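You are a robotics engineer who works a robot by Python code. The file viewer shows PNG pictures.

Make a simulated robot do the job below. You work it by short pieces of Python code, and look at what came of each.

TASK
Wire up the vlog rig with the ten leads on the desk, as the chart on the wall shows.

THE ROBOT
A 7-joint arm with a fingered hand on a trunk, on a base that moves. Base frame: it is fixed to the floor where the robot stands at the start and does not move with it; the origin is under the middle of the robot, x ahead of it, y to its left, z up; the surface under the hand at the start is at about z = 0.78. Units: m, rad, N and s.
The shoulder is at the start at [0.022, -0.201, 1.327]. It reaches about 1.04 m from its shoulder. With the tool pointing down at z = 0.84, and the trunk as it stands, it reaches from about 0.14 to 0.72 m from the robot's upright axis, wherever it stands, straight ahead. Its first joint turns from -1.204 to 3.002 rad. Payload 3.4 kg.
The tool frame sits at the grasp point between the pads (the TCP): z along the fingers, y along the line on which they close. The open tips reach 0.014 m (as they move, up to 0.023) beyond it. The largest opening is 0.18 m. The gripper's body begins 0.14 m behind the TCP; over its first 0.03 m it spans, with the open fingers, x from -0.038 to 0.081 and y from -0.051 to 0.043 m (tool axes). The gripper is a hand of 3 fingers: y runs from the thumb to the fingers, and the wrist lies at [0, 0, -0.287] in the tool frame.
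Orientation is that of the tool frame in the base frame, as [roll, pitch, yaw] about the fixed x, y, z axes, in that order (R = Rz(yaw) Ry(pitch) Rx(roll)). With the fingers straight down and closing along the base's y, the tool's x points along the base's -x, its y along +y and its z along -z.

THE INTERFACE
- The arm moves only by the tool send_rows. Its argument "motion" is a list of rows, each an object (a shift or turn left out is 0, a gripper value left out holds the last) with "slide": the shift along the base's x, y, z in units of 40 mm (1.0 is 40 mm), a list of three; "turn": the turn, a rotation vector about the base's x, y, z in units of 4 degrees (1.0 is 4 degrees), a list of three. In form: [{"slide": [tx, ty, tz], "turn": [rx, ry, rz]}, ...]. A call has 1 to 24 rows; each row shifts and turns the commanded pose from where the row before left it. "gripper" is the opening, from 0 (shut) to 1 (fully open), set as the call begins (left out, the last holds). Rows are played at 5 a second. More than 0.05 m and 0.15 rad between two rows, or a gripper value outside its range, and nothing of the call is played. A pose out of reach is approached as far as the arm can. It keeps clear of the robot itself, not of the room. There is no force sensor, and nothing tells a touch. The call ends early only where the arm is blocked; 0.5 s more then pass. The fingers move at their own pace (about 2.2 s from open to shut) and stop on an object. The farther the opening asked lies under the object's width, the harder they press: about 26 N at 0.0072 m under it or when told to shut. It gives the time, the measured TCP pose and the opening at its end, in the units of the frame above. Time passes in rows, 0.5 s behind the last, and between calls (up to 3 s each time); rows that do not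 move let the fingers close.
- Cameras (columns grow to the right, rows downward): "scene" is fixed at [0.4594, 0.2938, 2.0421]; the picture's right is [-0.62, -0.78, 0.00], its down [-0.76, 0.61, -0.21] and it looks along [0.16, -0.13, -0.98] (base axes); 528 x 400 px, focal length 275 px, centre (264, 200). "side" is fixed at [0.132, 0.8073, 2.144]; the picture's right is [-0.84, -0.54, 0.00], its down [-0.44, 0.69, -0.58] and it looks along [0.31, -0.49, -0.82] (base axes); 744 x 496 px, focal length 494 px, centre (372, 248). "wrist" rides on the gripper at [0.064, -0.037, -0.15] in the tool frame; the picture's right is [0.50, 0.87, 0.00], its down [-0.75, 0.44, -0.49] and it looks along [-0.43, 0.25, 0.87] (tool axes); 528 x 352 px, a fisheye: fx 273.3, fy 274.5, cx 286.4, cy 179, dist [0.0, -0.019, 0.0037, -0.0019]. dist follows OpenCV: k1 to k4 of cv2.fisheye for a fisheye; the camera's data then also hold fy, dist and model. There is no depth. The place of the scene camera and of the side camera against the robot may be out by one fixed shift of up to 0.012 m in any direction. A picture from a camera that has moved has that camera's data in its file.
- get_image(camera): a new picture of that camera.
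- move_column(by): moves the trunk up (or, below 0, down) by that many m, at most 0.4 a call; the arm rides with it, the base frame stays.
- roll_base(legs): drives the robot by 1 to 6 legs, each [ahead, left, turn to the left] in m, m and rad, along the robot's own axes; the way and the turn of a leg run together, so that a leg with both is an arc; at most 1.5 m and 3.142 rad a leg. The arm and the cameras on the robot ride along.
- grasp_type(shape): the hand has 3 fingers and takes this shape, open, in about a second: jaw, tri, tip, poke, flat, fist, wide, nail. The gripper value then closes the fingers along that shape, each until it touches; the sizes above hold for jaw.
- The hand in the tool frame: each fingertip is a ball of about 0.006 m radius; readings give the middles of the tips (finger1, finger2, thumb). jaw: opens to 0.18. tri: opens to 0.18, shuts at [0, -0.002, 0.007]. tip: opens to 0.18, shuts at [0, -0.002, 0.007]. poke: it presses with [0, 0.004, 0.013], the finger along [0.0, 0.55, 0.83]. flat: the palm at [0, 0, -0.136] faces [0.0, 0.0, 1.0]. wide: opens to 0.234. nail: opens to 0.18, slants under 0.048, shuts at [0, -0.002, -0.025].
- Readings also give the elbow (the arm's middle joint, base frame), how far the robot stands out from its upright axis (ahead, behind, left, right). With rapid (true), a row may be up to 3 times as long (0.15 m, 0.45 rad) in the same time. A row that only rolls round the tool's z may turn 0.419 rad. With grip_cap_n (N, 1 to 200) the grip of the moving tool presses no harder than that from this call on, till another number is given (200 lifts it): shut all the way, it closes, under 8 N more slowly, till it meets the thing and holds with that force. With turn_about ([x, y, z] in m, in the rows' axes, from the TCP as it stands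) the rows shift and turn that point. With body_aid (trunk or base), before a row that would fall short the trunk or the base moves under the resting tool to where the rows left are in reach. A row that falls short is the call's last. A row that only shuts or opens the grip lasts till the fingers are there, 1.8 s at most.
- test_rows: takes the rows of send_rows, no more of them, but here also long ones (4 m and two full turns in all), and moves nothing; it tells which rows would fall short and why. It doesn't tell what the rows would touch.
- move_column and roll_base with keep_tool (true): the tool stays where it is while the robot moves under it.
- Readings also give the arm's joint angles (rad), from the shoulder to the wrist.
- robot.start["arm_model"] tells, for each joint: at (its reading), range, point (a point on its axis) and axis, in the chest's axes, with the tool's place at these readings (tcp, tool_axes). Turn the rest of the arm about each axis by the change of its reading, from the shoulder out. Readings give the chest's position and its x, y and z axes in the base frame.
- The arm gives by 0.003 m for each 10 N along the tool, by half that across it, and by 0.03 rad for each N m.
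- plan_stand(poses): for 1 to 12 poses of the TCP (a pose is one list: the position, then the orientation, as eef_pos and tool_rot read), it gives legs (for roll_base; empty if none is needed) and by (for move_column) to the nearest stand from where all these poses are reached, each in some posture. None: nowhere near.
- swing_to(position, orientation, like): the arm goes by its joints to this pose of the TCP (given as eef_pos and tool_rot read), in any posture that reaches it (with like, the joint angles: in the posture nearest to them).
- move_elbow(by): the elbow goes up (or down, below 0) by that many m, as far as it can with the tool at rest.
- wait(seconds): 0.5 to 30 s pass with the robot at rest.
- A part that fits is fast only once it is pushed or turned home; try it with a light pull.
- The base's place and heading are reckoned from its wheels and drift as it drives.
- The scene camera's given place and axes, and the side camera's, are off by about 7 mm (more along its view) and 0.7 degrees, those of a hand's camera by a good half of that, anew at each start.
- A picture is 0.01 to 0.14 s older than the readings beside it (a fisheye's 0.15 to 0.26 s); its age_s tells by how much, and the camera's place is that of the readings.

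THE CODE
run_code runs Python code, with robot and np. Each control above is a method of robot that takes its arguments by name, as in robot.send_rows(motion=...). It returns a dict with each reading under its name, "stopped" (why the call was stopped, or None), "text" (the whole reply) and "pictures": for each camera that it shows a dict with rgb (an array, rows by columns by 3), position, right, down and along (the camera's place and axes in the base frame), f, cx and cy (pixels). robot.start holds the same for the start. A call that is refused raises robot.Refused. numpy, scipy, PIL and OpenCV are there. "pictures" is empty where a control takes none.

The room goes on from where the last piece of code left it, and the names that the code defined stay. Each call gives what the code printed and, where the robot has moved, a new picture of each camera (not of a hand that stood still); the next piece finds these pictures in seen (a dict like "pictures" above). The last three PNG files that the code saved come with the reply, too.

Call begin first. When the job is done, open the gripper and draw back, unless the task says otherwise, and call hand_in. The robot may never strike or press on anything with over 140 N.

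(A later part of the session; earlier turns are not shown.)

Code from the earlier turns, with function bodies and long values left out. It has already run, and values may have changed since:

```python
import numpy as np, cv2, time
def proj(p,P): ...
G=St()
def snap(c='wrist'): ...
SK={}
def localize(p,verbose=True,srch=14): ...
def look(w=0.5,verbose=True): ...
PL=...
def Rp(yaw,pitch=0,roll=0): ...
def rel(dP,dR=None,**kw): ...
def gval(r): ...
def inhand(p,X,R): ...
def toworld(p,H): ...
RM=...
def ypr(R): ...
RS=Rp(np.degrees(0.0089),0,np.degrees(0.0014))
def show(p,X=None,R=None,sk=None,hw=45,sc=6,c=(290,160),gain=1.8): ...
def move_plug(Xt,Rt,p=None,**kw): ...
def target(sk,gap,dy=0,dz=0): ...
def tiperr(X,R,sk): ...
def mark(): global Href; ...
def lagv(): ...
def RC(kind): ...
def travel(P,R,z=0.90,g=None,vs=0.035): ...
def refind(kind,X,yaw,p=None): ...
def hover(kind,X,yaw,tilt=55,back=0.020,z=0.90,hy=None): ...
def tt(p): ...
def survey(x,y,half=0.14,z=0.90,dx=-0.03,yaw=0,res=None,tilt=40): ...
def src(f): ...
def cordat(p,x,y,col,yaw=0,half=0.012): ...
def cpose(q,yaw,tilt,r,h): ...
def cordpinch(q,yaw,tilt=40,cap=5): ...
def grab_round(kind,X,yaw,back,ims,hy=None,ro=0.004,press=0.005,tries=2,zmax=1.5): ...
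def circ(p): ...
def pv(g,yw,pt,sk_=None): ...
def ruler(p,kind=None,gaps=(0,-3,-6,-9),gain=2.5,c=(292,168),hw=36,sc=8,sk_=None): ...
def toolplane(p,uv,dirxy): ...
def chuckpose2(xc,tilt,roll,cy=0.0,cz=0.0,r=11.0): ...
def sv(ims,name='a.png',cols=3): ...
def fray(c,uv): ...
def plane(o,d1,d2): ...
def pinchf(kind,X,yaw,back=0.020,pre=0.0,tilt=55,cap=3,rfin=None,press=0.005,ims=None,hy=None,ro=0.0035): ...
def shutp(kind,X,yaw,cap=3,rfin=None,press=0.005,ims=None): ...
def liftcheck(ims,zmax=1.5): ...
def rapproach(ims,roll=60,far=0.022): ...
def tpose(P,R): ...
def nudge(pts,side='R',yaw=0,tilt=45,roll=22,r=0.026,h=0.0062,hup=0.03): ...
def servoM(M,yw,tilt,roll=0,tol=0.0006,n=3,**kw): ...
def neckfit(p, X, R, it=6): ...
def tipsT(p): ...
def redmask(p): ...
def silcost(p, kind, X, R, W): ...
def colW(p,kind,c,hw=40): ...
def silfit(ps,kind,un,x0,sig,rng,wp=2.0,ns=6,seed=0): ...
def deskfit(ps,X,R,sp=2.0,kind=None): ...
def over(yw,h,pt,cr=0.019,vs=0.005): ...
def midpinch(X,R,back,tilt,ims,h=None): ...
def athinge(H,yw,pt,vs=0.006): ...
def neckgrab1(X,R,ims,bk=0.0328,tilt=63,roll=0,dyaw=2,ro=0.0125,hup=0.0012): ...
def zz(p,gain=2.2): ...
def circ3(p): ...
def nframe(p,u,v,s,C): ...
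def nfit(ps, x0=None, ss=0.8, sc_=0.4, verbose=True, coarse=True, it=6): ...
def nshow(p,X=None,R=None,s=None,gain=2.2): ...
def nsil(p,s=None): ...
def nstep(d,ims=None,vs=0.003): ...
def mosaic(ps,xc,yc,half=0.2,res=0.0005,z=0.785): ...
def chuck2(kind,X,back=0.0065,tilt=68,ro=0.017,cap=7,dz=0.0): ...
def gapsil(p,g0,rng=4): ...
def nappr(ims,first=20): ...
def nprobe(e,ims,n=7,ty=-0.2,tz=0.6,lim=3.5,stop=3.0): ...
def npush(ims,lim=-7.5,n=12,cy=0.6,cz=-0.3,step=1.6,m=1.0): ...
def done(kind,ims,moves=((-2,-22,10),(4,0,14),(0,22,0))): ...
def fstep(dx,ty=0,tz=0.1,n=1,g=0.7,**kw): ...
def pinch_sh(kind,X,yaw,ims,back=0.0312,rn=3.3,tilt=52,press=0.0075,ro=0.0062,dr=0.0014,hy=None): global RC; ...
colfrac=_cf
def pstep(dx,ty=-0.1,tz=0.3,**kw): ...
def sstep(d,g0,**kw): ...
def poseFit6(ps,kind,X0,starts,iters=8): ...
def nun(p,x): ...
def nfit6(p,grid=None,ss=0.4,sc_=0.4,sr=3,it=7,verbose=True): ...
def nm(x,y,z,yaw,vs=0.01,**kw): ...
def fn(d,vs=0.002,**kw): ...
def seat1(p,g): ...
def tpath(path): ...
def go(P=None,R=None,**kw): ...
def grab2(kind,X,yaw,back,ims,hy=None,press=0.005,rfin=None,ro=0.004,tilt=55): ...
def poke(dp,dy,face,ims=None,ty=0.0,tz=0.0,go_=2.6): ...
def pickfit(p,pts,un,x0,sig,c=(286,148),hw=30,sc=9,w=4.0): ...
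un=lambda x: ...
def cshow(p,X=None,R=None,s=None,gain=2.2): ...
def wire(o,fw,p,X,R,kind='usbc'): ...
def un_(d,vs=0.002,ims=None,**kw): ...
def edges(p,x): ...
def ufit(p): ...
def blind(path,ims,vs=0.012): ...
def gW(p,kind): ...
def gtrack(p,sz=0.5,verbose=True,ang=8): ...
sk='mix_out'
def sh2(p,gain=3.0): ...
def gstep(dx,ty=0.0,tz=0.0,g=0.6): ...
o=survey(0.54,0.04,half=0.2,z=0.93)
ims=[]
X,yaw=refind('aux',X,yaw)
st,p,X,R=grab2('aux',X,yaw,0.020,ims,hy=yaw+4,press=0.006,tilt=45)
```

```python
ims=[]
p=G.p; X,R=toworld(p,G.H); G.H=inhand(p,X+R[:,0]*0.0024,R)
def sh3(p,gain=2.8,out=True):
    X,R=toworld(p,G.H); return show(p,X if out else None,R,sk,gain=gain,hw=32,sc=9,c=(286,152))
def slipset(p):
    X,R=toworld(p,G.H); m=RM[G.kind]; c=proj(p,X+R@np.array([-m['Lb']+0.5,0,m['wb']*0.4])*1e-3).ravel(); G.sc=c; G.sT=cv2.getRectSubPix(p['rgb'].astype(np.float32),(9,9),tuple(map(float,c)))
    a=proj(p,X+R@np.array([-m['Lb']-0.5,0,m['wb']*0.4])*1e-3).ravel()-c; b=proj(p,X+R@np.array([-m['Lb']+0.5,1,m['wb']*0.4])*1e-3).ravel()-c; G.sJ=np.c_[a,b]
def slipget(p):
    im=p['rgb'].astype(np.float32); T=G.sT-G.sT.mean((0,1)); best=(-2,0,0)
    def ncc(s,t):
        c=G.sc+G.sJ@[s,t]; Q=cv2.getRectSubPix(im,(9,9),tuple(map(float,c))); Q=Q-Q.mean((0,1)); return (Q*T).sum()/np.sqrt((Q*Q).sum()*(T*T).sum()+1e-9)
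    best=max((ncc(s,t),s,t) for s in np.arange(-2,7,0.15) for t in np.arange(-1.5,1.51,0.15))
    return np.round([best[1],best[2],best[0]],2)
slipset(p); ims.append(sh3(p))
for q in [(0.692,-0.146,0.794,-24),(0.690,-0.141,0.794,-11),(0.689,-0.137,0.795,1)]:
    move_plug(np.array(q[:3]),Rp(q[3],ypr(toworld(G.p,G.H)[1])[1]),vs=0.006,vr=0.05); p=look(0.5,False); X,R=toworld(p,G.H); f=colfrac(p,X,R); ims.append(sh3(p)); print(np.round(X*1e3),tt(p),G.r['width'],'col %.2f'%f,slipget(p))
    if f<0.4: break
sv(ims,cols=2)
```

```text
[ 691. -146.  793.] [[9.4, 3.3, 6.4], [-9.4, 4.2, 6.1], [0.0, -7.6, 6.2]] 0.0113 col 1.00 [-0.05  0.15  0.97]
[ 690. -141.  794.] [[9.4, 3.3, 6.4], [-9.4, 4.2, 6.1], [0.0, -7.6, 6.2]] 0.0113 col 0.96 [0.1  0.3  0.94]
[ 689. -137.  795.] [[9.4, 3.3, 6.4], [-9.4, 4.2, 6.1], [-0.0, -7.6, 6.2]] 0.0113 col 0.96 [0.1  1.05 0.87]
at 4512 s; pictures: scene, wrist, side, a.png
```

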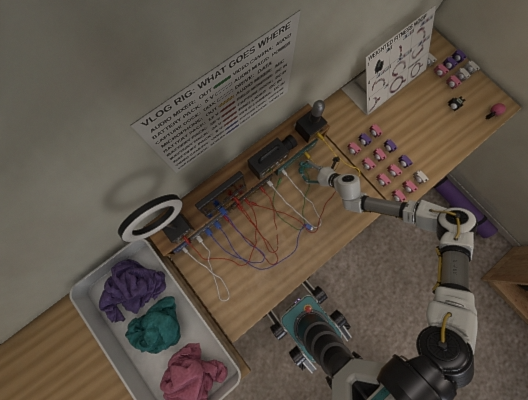

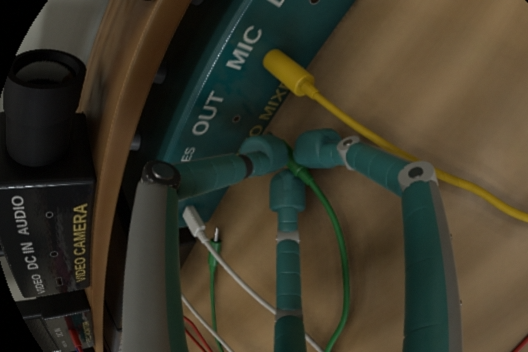

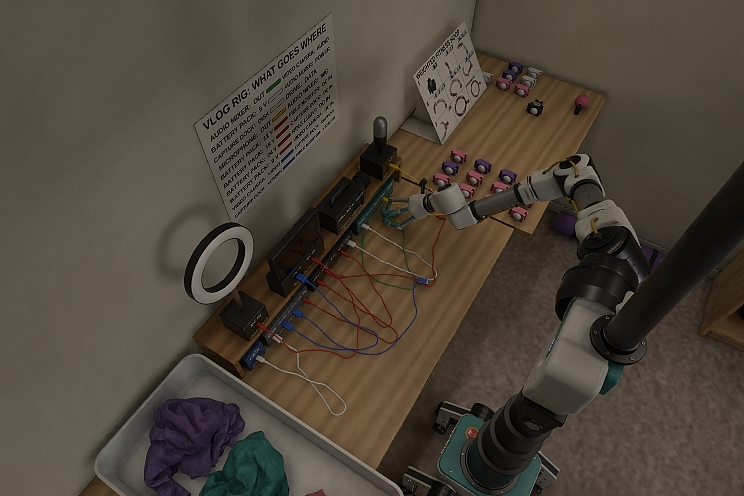

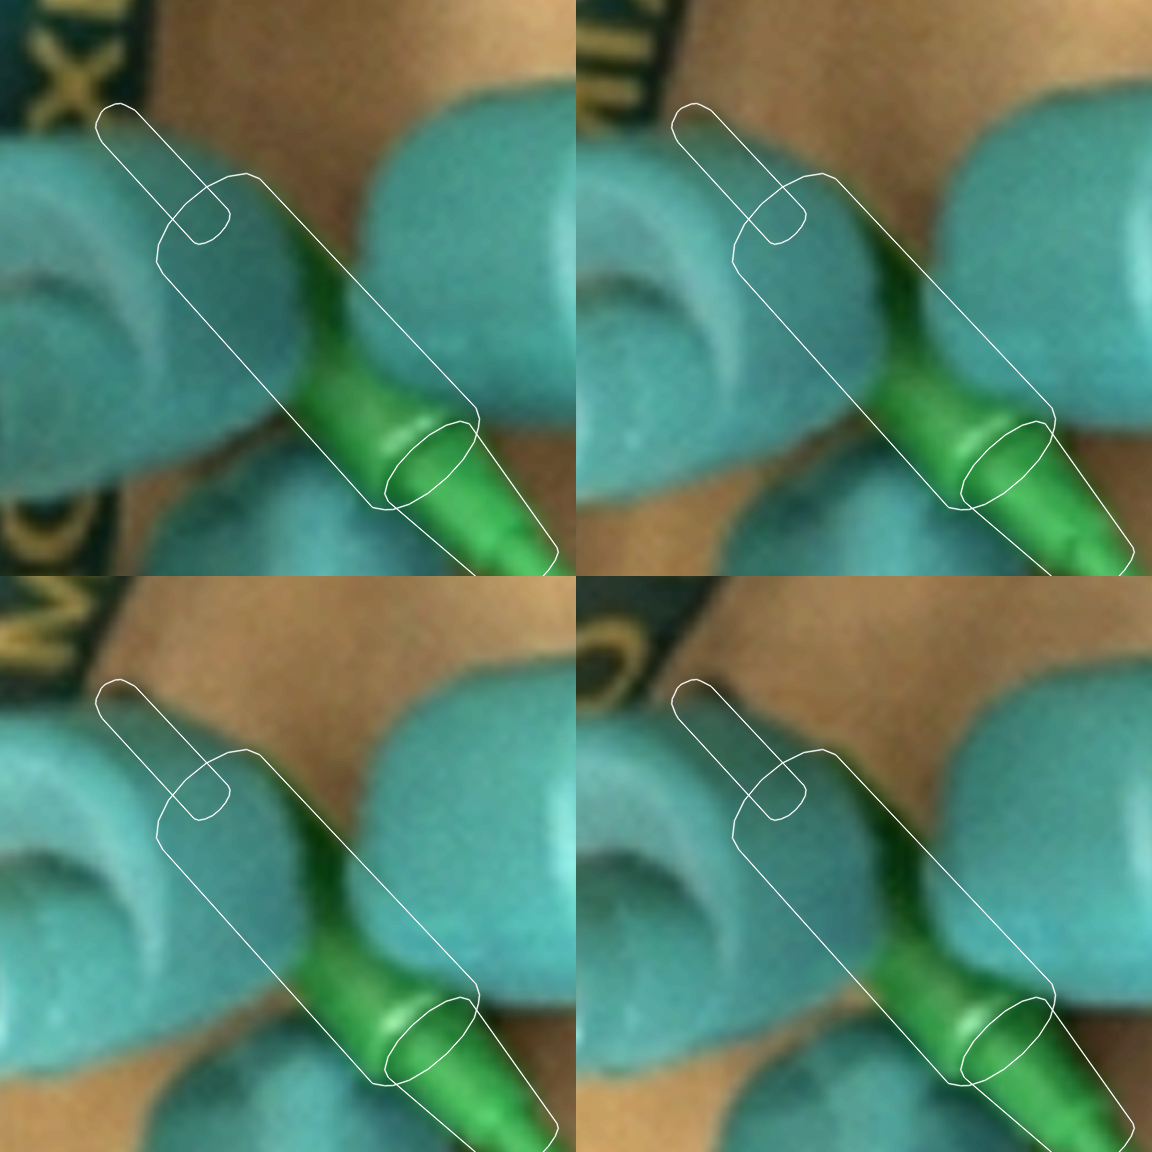

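```python
ims=[]
p=look(0.5,False); X,R=toworld(p,G.H); a=ypr(R); C=X-R[:,0]*0.0196+np.array([0,-0.0002,0]); R2=Rp(a[0]-1.4,1.2); G.H=inhand(p,C+R2[:,0]*0.0196,R2); ims.append(sh3(p)); print(a)
move_plug(*target(sk,0.009),vs=0.006,vr=0.03); p=look(0.5,False); X,R=toworld(p,G.H); print(np.round(tiperr(X,R,sk),1),np.round(ypr(R),1),tt(p),G.r['width'],slipget(p)); ims.append(sh3(p)); mark()
e=tiperr(X,R,sk); rel(RS@np.array([-5-e[0],-e[1]*0.8,-e[2]*0.8])*1e-3,vs=0.003); p=look(0.5,False); X,R=toworld(p,G.H); print(np.round(tiperr(X,R,sk),1),np.round(ypr(R),1),tt(p),G.r['width'],slipget(p)); ims.append(sh3(p))
p=gstep(2.0); ims.append(sh3(p,3.5,False)); print(slipget(p))
sv(ims,cols=2)
```

```text
[ 1.0265  2.3584 -0.0604]
[-8.   1.5 -0.5] [ 0.6 -0.2  0.2] [[9.4, 3.3, 6.4], [-9.4, 4.2, 6.1], [-0.0, -7.6, 6.2]] 0.0113 [0.55 1.05 0.89]
[-5.  -0.6  0.3] [ 0.6 -0.2  0.2] [[9.4, 3.3, 6.4], [-9.9, 4.4, 6.6], [0.0, -7.6, 6.2]] 0.0113 [0.7  1.05 0.91]
[-3.2 -1.3 -0.3] [-0.2 -1.9 -0. ] [[9.4, 3.3, 6.4], [-9.9, 4.4, 6.6], [-0.0, -7.6, 6.2]] 0.0113
[0.7  1.05 0.91]
at 4517 s; pictures: scene, wrist, side, a.png
```

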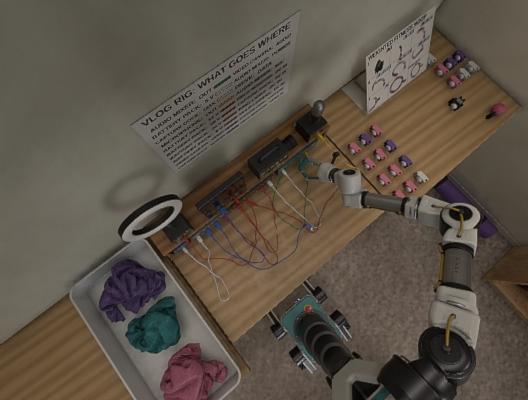

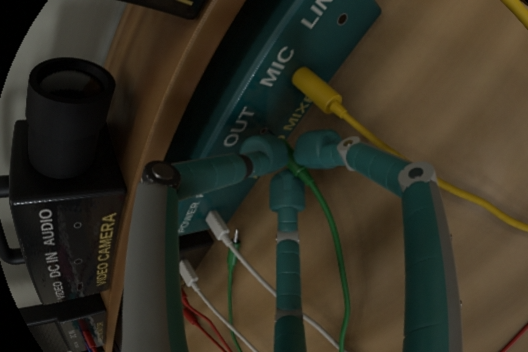

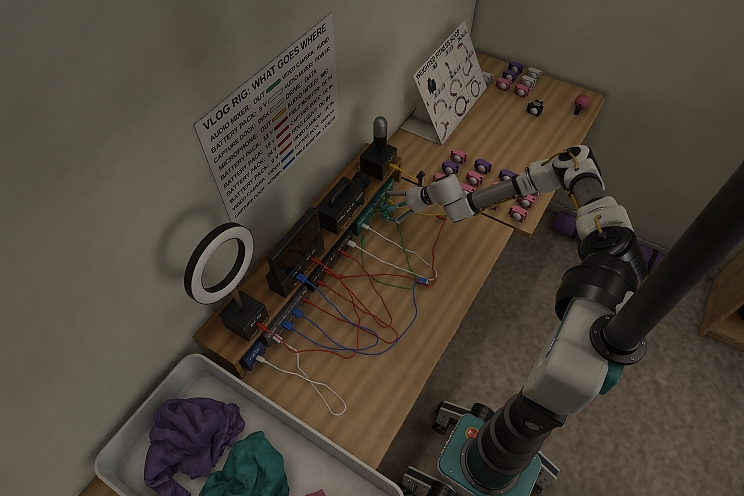

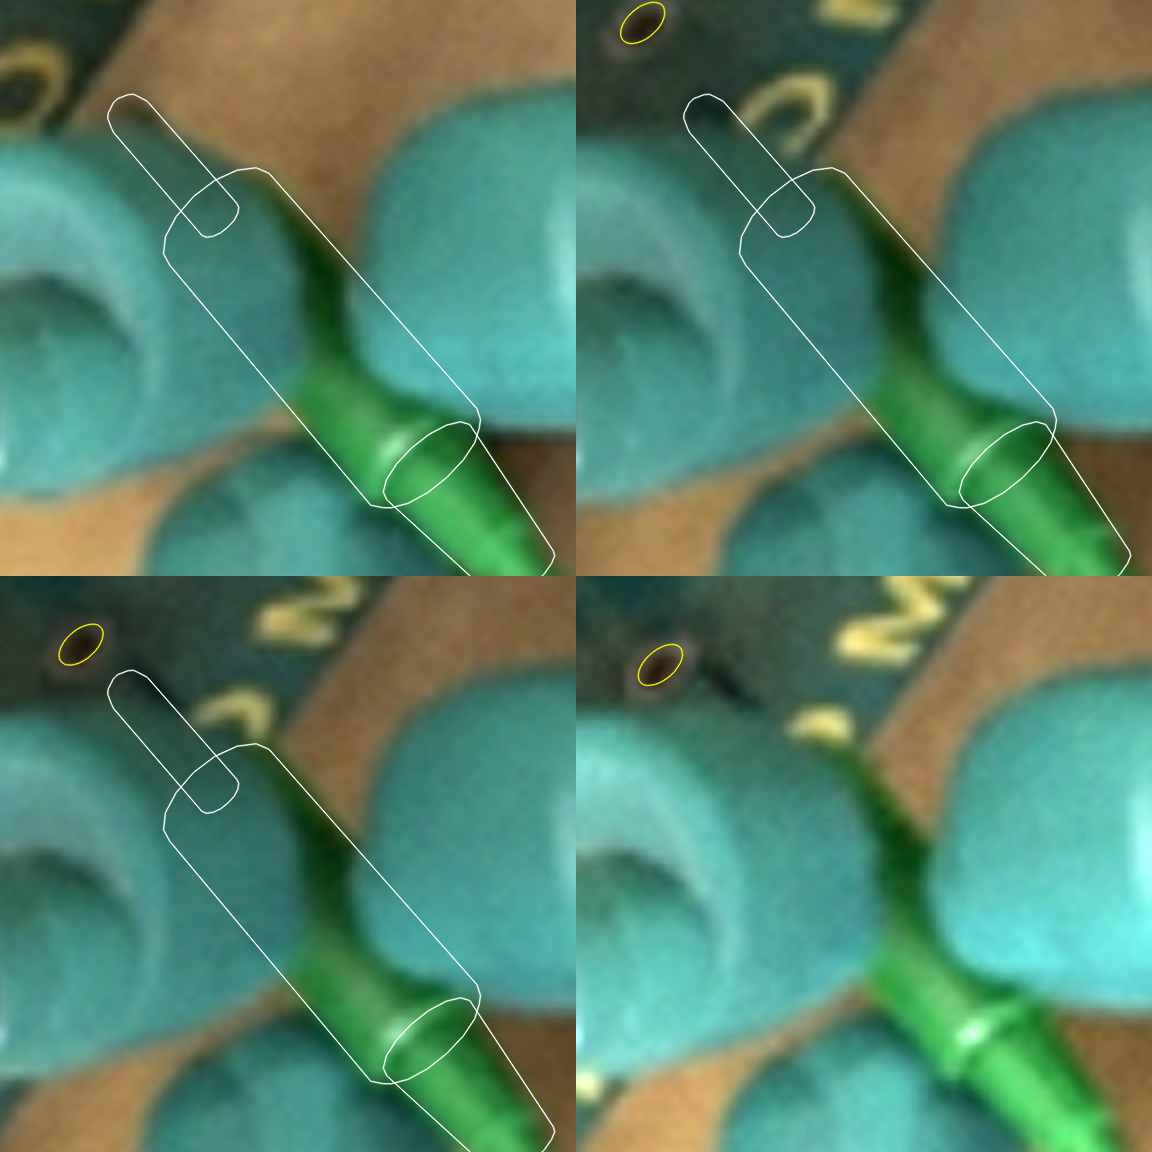

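```python
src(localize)
for k in range(3):
    p=look(0.5,True); X,R=toworld(p,G.H); print(np.round(tiperr(X,R,sk),1),np.round(ypr(R),1),np.round((p['Pt']-np.array(G.r['eef_pos']))*1e3,1),slipget(p))
```

```text
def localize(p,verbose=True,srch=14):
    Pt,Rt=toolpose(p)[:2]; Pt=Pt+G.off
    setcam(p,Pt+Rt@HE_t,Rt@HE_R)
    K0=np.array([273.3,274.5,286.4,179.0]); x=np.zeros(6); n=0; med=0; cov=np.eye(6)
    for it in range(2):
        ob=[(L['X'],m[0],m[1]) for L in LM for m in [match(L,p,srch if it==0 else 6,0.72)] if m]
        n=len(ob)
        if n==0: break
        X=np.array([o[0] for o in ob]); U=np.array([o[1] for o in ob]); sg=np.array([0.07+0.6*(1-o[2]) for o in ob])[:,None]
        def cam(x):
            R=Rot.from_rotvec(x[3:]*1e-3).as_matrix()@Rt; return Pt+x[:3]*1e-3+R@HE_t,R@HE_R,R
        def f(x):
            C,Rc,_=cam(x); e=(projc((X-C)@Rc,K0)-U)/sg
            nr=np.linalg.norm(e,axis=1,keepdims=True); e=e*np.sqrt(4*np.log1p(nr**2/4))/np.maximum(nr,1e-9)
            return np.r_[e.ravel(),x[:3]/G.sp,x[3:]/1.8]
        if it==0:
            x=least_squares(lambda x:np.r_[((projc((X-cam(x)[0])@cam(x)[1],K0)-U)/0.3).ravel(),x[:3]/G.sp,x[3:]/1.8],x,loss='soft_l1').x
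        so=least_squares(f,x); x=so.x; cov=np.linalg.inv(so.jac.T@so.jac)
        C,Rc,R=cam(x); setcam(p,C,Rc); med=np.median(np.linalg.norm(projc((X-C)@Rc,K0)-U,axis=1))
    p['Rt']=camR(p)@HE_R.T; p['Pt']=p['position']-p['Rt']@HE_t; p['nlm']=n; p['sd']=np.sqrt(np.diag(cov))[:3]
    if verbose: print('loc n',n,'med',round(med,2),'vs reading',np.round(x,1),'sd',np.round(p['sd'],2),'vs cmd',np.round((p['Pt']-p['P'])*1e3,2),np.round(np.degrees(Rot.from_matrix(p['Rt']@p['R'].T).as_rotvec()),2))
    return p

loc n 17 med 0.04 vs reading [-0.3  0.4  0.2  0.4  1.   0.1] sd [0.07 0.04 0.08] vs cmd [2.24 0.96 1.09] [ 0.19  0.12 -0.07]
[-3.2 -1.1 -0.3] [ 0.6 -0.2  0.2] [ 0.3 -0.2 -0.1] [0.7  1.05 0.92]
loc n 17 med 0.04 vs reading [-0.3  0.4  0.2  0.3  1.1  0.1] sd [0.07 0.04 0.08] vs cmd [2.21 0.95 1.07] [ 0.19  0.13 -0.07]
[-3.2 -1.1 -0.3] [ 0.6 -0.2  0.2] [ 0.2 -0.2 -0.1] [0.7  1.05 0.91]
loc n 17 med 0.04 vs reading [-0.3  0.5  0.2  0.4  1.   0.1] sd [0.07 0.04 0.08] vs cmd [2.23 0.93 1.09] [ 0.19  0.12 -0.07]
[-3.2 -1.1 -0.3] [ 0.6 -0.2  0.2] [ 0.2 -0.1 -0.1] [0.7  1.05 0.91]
at 4519 s; pictures: scene, wrist, side
```

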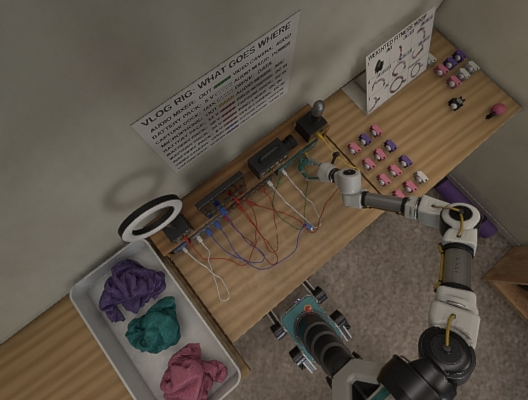

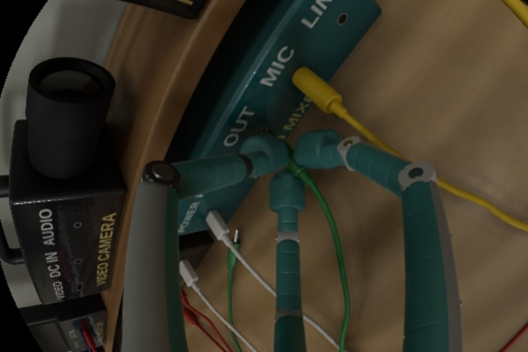

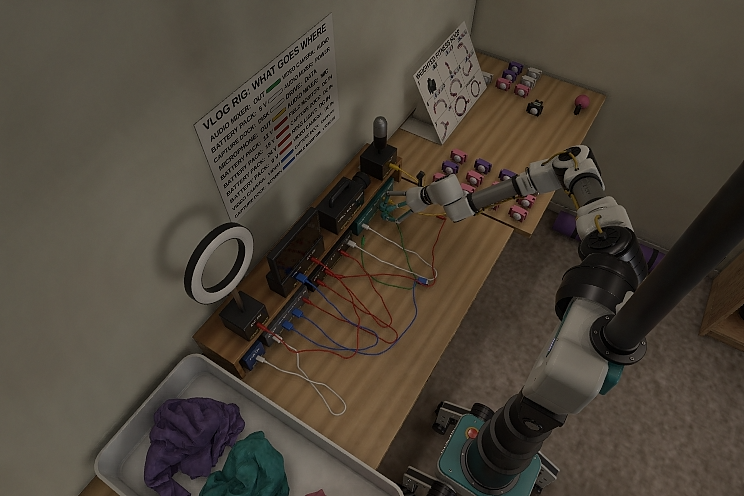

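```python
ims=[]; slipset(G.p); mark()
for dx in (0.6,0.8,0.8,0.8,0.8,0.8,0.8,0.8):
    p=gstep(dx,ty=0.25,tz=0.0); s=slipget(p); print('    slip',s); ims.append(sh3(p,3.5,False)); X,R=toworld(p,G.H)
    if s[0]>0.65 or s[2]<0.6 or lagv()[0]<-1.8 or tiperr(X,R,sk)[0]>2.6: break
sv(ims[-6:],cols=3)
```

```text
[-3.1 -0.1  0.1] [-0.4  0.3  0.2] [[9.4, 3.3, 6.4], [-9.9, 4.4, 6.6], [-0.0, -7.6, 6.2]] 0.0113
    slip [-0.05 -0.    0.99]
[-2.2  0.2  0.5] [-0.3  0.4  0.7] [[9.4, 3.3, 6.4], [-9.9, 4.4, 6.6], [-0.0, -7.6, 6.2]] 0.0113
    slip [ 0.1  -0.    0.99]
[-1.8 -0.1  0.7] [-0.7  0.1  1.2] [[9.4, 3.3, 6.4], [-9.9, 4.4, 6.6], [0.0, -7.6, 6.2]] 0.0113
    slip [-0.05 -0.    0.98]
[-1.5 -0.7  0.2] [-1.3 -0.8  1.1] [[9.4, 3.3, 6.4], [-9.9, 4.4, 6.6], [-0.0, -7.6, 6.2]] 0.0113
    slip [ 0.1  -0.    0.99]
[-0.6 -0.3 -0.5] [-1.2 -1.   0.5] [[9.4, 3.3, 6.4], [-9.9, 4.4, 6.6], [-0.0, -7.6, 6.2]] 0.0113
    slip [ 0.1  -0.15  0.98]
[ 0.3  0.1 -0.1] [-1.  -0.9  0.6] [[9.4, 3.3, 6.4], [-9.9, 4.4, 6.6], [-0.0, -7.6, 6.2]] 0.0113
    slip [ 0.1  -0.15  0.97]
[ 1.1  0.5 -0.7] [-1.1 -0.6 -0. ] [[8.8, 3.9, 6.4], [-9.9, 4.4, 6.6], [-0.0, -7.6, 6.2]] 0.0113
    slip [ 0.4  -0.3   0.94]
[ 2.1  1.2 -0. ] [-0.8  0.2  0.2] [[8.6, 5.4, 6.5], [-9.9, 4.4, 6.6], [-0.0, -7.6, 6.2]] 0.0113
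    slip [ 1.   -0.15  0.94]
at 4527 s; pictures: scene, wrist, side, a.png
```

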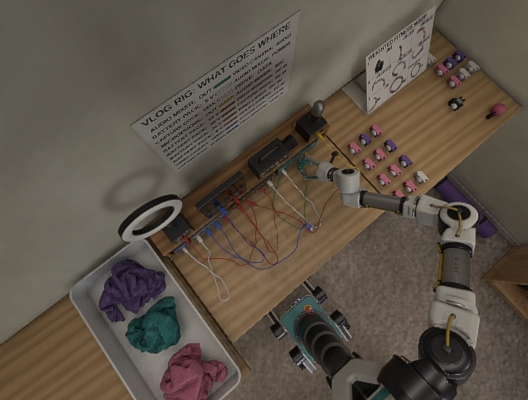

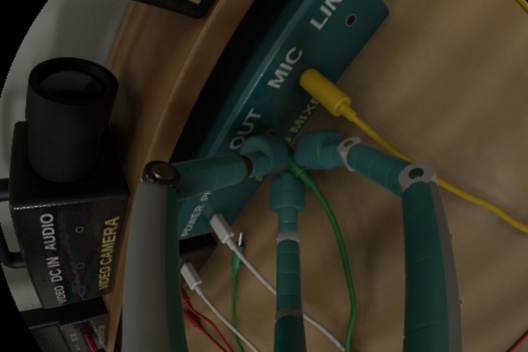

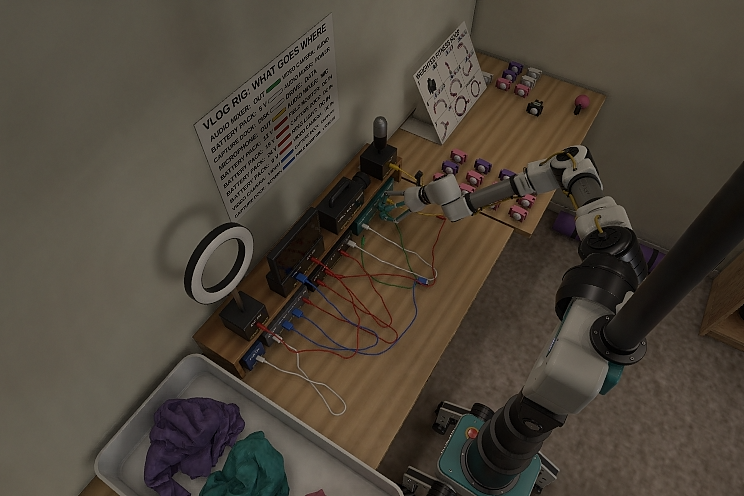

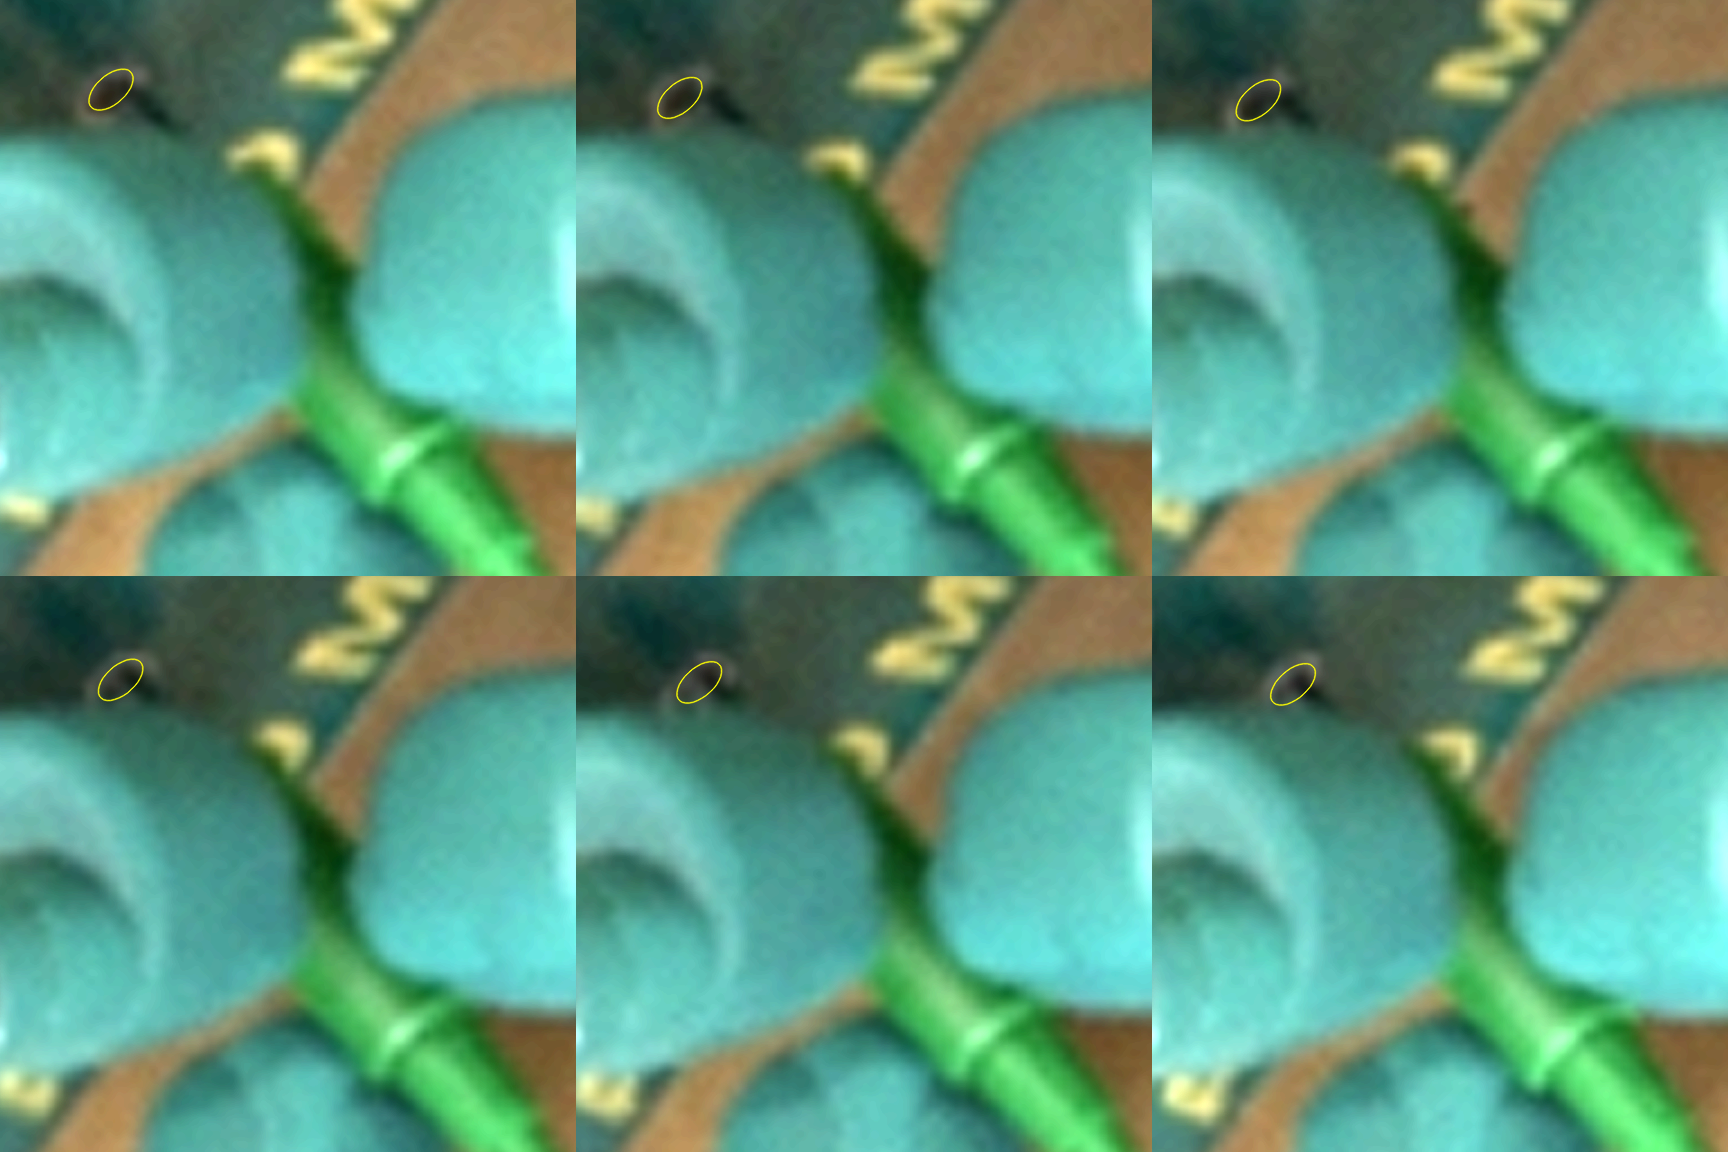

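```python
def avg(n=6):
    p=look(0.5,False); A=[p['rgb'].astype(np.float32)]
    for i in range(n-1): A.append(snap()['rgb'].astype(np.float32))
    q=dict(p); q['rgb']=np.mean(A,0); return q
def tipview(q,gain=5.0,hw=14,sc=20,out=True):
    X,R=toworld(q,G.H); c=proj(q,SK[sk]+np.array([-0.002,0,0])).ravel()
    return show(q,X if out else None,R,sk if out else None,gain=gain,hw=hw,sc=sc,c=(int(c[0]),int(c[1])))
ims=[]; q=avg(); ims+= [tipview(q,out=False),tipview(q),sh3(q)[:560,:560]]
p=gstep(-4.0,ty=0.25,tz=0); q=avg(); print(slipget(q)); ims+= [tipview(q,out=False),tipview(q),sh3(q)[:560,:560]]
sv(ims,cols=3)
```

```text
[-1.3  0.5  0.1] [-0.3  0.1  0.3] [[9.2, 5.1, 6.9], [-9.9, 4.4, 6.6], [-0.0, -7.6, 6.2]] 0.0113
[ 0.25 -0.15  0.97]
at 4529 s; pictures: scene, wrist, side, a.png
```

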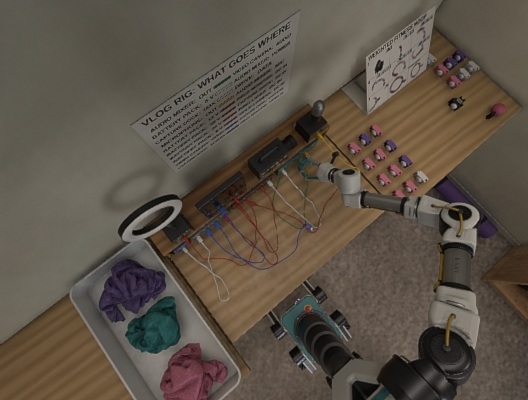

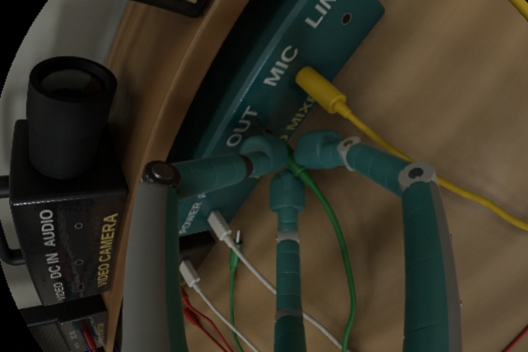

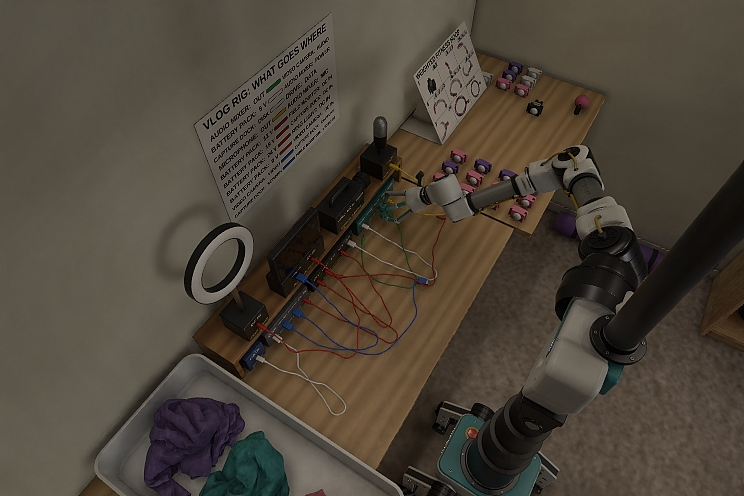

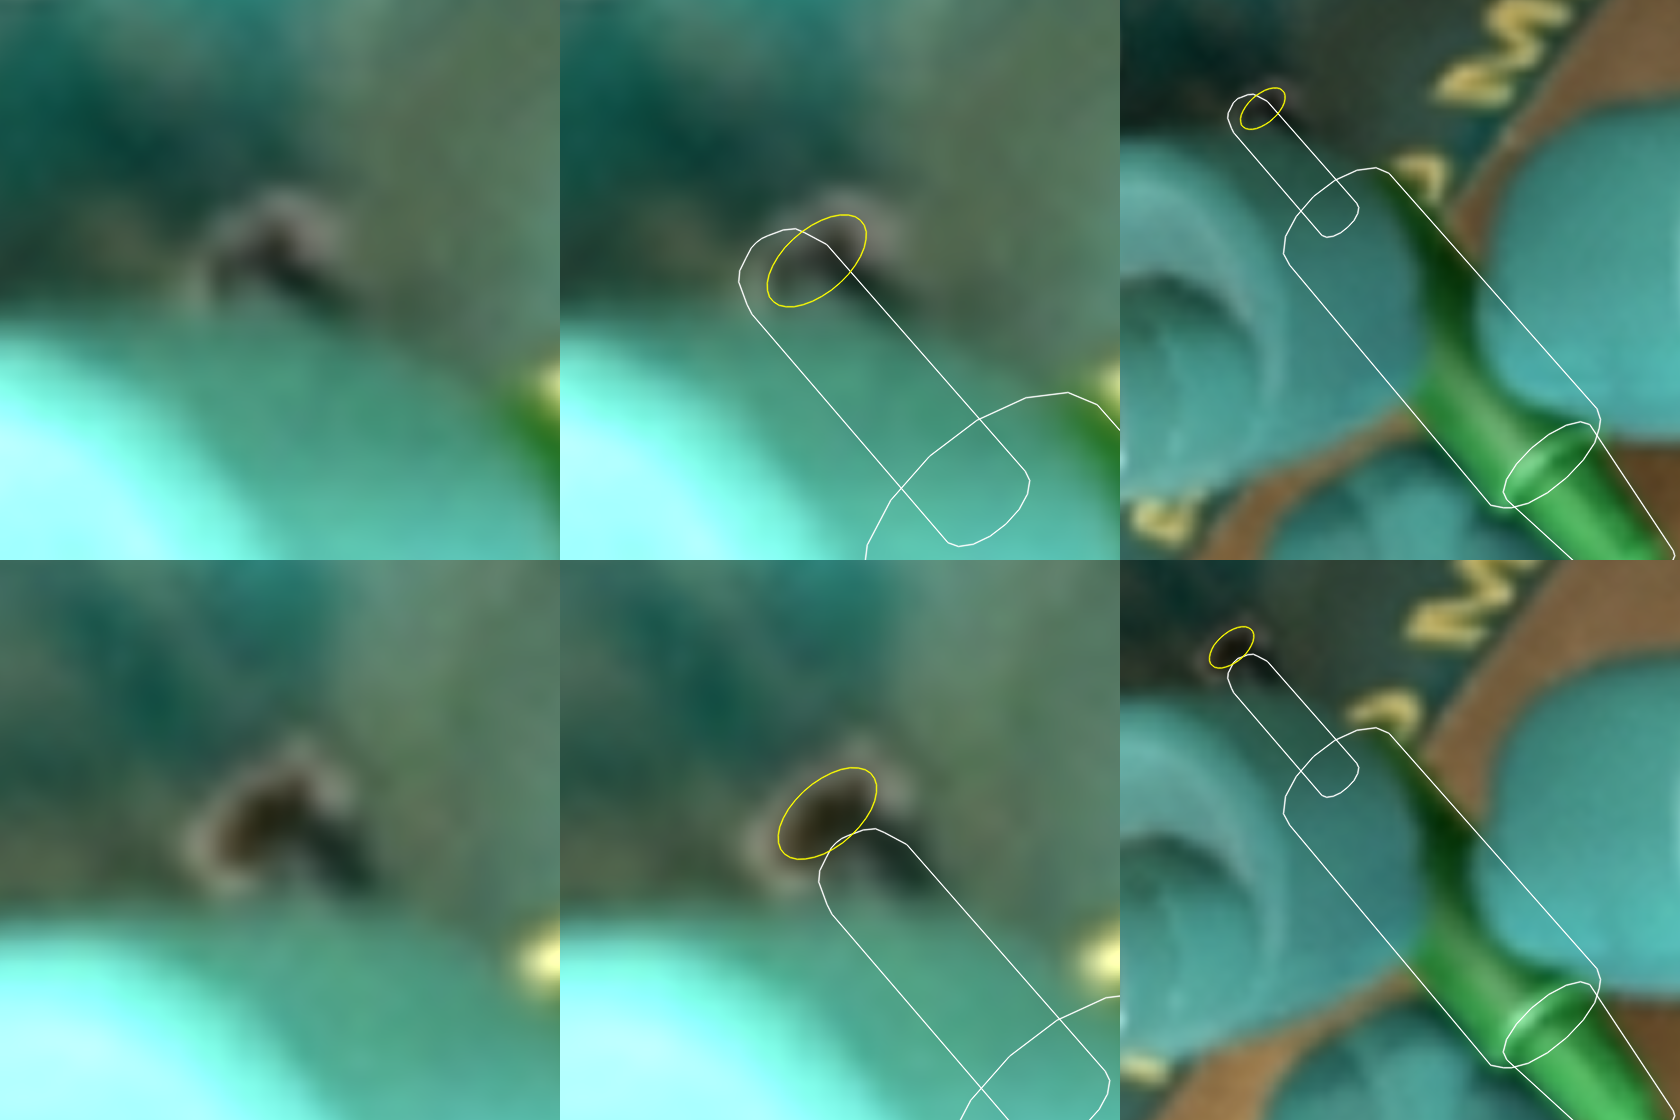

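```python
def runin(ty=0.0,tz=0.2,x=-0.9,L=6.0,n=5,tol=0.3,vs=0.003,fit=None):
    p=G.p; X,R=toworld(p,G.H); e=tiperr(X,R,sk); d=np.array([x-0.6,ty,tz])-e; d[1:]*=0.5
    for k in range(n):
        rel(RS@(d-[L,0,0])*1e-3,vs=0.005); rel(RS@np.array([L,0,0])*1e-3,vs=vs); p=look(0.5,False)
        X,R=toworld(p,G.H) if fit is None else fit(p); e=tiperr(X,R,sk); d=np.array([x,ty,tz])-e; d[0]=min(d[0],0.6)
        print('run',k,np.round(e,2),tt(p),slipget(p) if fit is None else '')
        if np.abs(d[1:]).max()<tol: break
    mark(); return p,e
ims=[]; p,e=runin(); q=avg(4); ims+=[tipview(q,out=False),tipview(q)]
sv(ims,cols=2)
```

```text
run 0 [-0.94  0.77  0.19] [[9.2, 5.1, 6.9], [-9.9, 4.4, 6.6], [-0.0, -7.6, 6.2]] [ 0.25 -0.15  0.98]
run 1 [-1.46 -0.72  0.32] [[9.2, 5.1, 6.9], [-9.9, 4.4, 6.6], [-0.0, -7.6, 6.2]] [ 0.4  -0.3   0.97]
run 2 [-1.21  0.72 -0.77] [[9.2, 5.1, 6.9], [-9.9, 4.4, 6.6], [-0.0, -7.6, 6.2]] [ 0.4  -0.3   0.97]
run 3 [-1.07 -0.28  0.55] [[9.2, 5.1, 6.9], [-9.9, 4.4, 6.6], [-0.0, -7.6, 6.2]] [ 0.4  -0.3   0.97]
run 4 [-0.14 -0.19 -0.02] [[9.2, 5.1, 6.9], [-9.9, 4.4, 6.6], [-0.0, -7.6, 6.2]] [ 0.4  -0.15  0.95]
at 4540 s; pictures: scene, wrist, side, a.png
```

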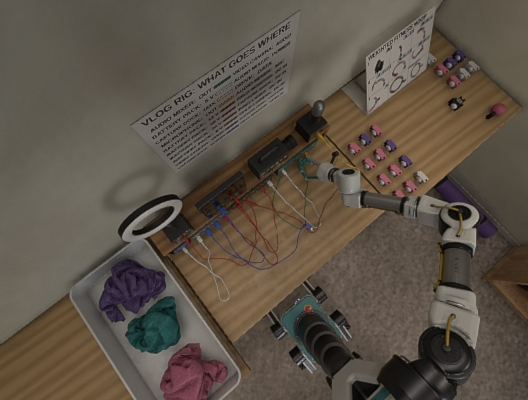

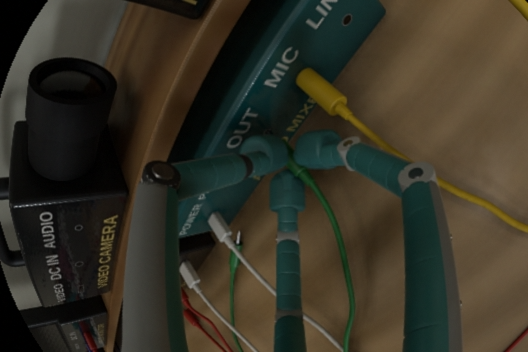

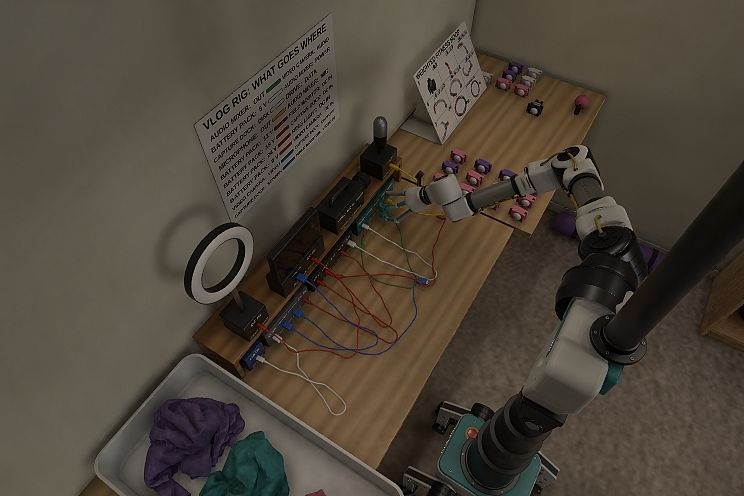

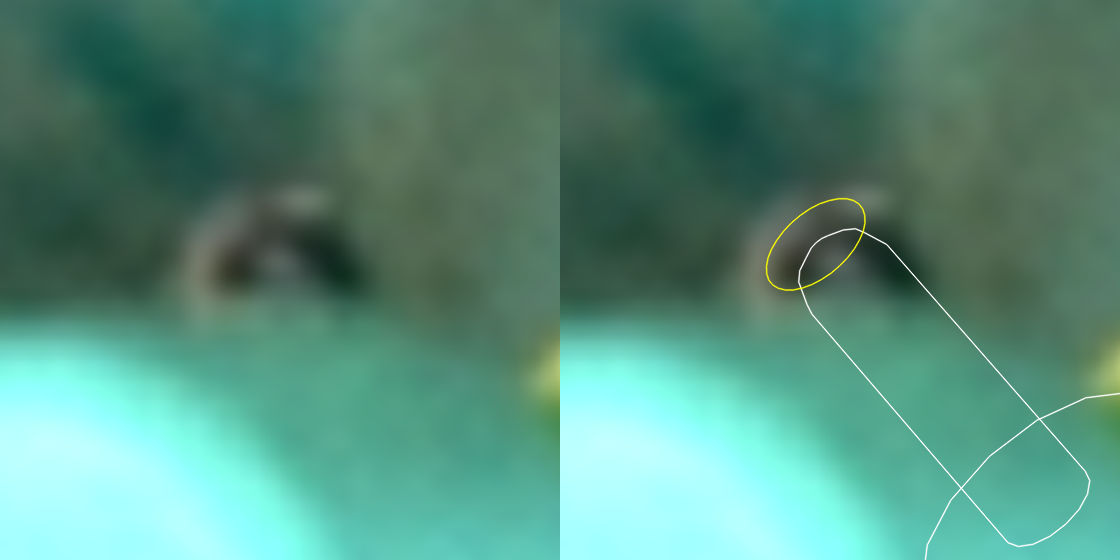

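```python
ims=[]
for d in ([0.9,0.35,0.1],[1.0,0,0],[1.0,0,0],[1.0,0,0],[1.0,0,0]):
    rel(RS@np.array(d)*1e-3,vs=0.002); q=avg(3); X,R=toworld(q,G.H); s=slipget(q); print(np.round(tiperr(X,R,sk),2),'lag',np.round(lagv(),1),tt(q),'slip',s); ims.append(tipview(q,out=False))
    if s[0]>1.05 or s[2]<0.6 or lagv()[0]<-1.8: break
ims.append(sh3(q)[:560,:560]); sv(ims,cols=3)
```

```text
[ 0.8  -0.03  0.36] lag [ 0.  -0.2  0.3] [[9.2, 5.1, 6.9], [-9.9, 4.4, 6.6], [-0.0, -7.6, 6.2]] slip [ 0.4  -0.3   0.96]
[ 1.4   0.16 -0.1 ] lag [-0.4 -0.  -0.2] [[9.2, 5.1, 6.9], [-9.9, 4.4, 6.6], [-0.0, -7.6, 6.2]] slip [ 0.7  -0.3   0.96]
[2.01 0.54 0.23] lag [-0.7  0.4  0.2] [[9.2, 5.1, 6.9], [-9.9, 4.4, 6.6], [0.0, -7.6, 6.2]] slip [ 1.   -0.15  0.93]
[3.36 0.4  0.72] lag [-0.4  0.2  0.6] [[8.9, 5.0, 5.9], [-9.9, 4.4, 6.6], [0.0, -7.6, 6.2]] slip [ 2.35 -0.6   0.93]
at 4544 s; pictures: scene, wrist, side, a.png
```

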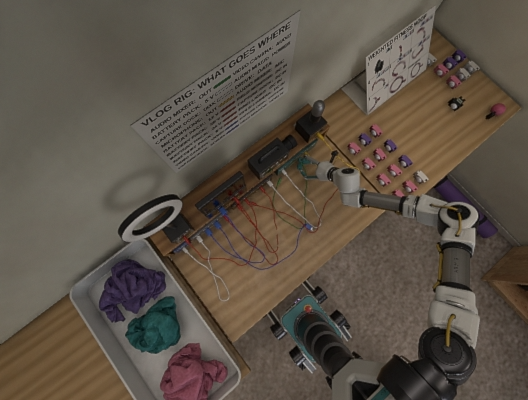

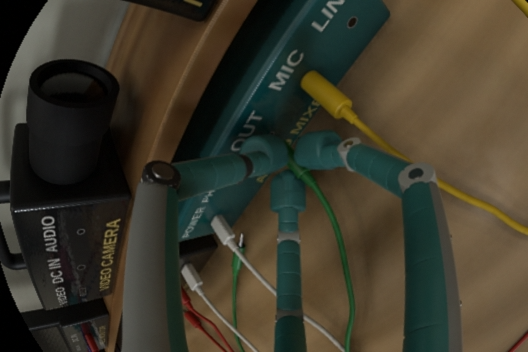

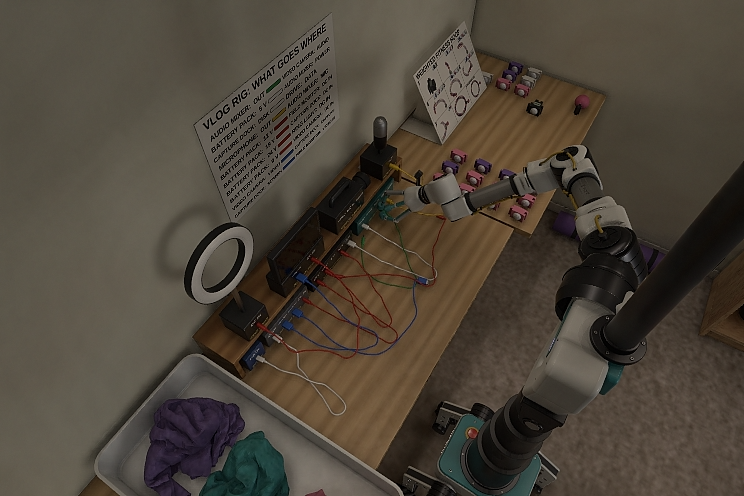

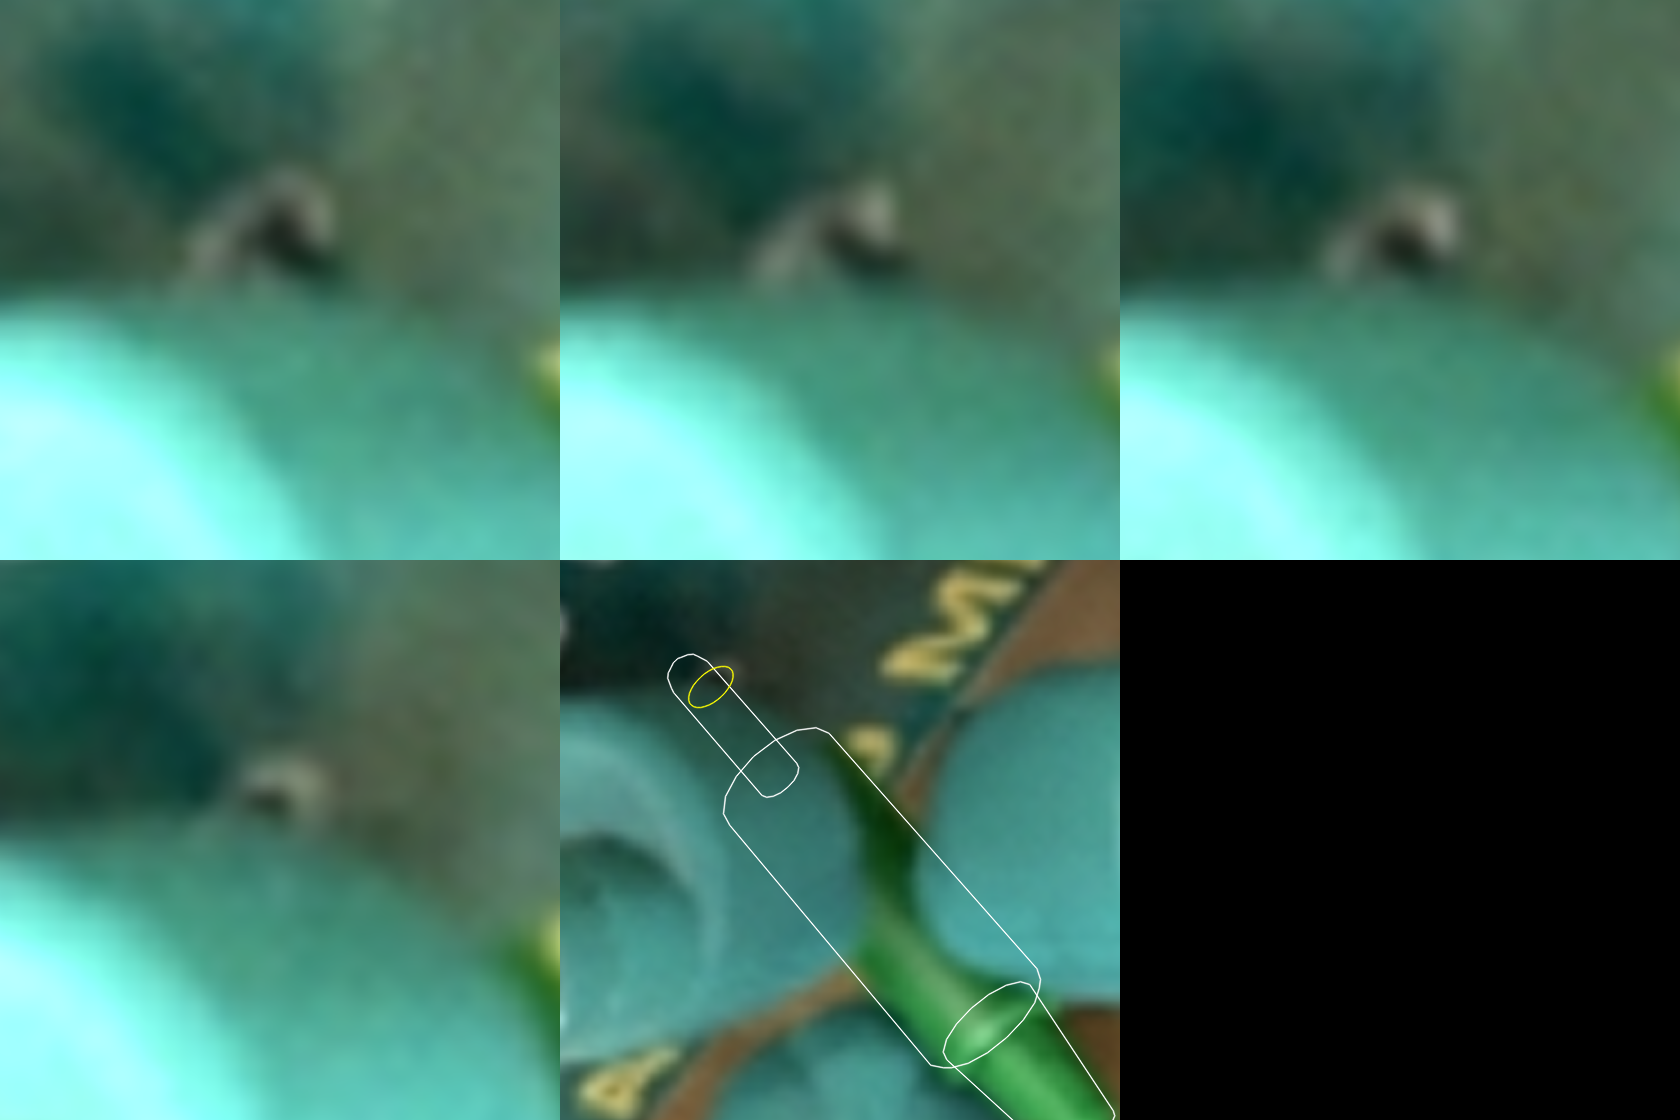

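```python
ims=[]
rel(RS@np.array([-5,0,0])*1e-3,vs=0.003); q=avg(3); print(slipget(q),tt(q))
rel(RS@np.array([-16,0,0])*1e-3,vs=0.006); q=avg(8); X,R=toworld(q,G.H); print(np.round(tiperr(X,R,sk),2),slipget(q),tt(q))
tip=X+R[:,0]*0.0137; c=proj(q,tip).ravel(); print([np.round((proj(q,tip+RS[:,i]*1e-3).ravel()-c)*20,1) for i in range(3)])
ims+=[show(q,None,None,None,gain=3,hw=14,sc=20,c=c.astype(int)+[3,3]),show(q,X,R,None,gain=3,hw=14,sc=20,c=c.astype(int)+[3,3]),sh3(q)[:560,:560]]
sv(ims,cols=3)
```

```text
[ 1.6  -0.6   0.92] [[8.9, 4.2, 5.9], [-9.9, 4.4, 6.6], [-0.0, -7.6, 6.2]]
[-17.61   0.79   0.98] [ 1.45 -0.9   0.91] [[8.9, 4.2, 5.9], [-9.9, 4.4, 6.6], [0.0, -7.6, 6.2]]
[array([-15.8, -18.2]), array([-14.9,  22.2]), array([-19. ,  -2.1])]
at 4547 s; pictures: scene, wrist, side, a.png
```

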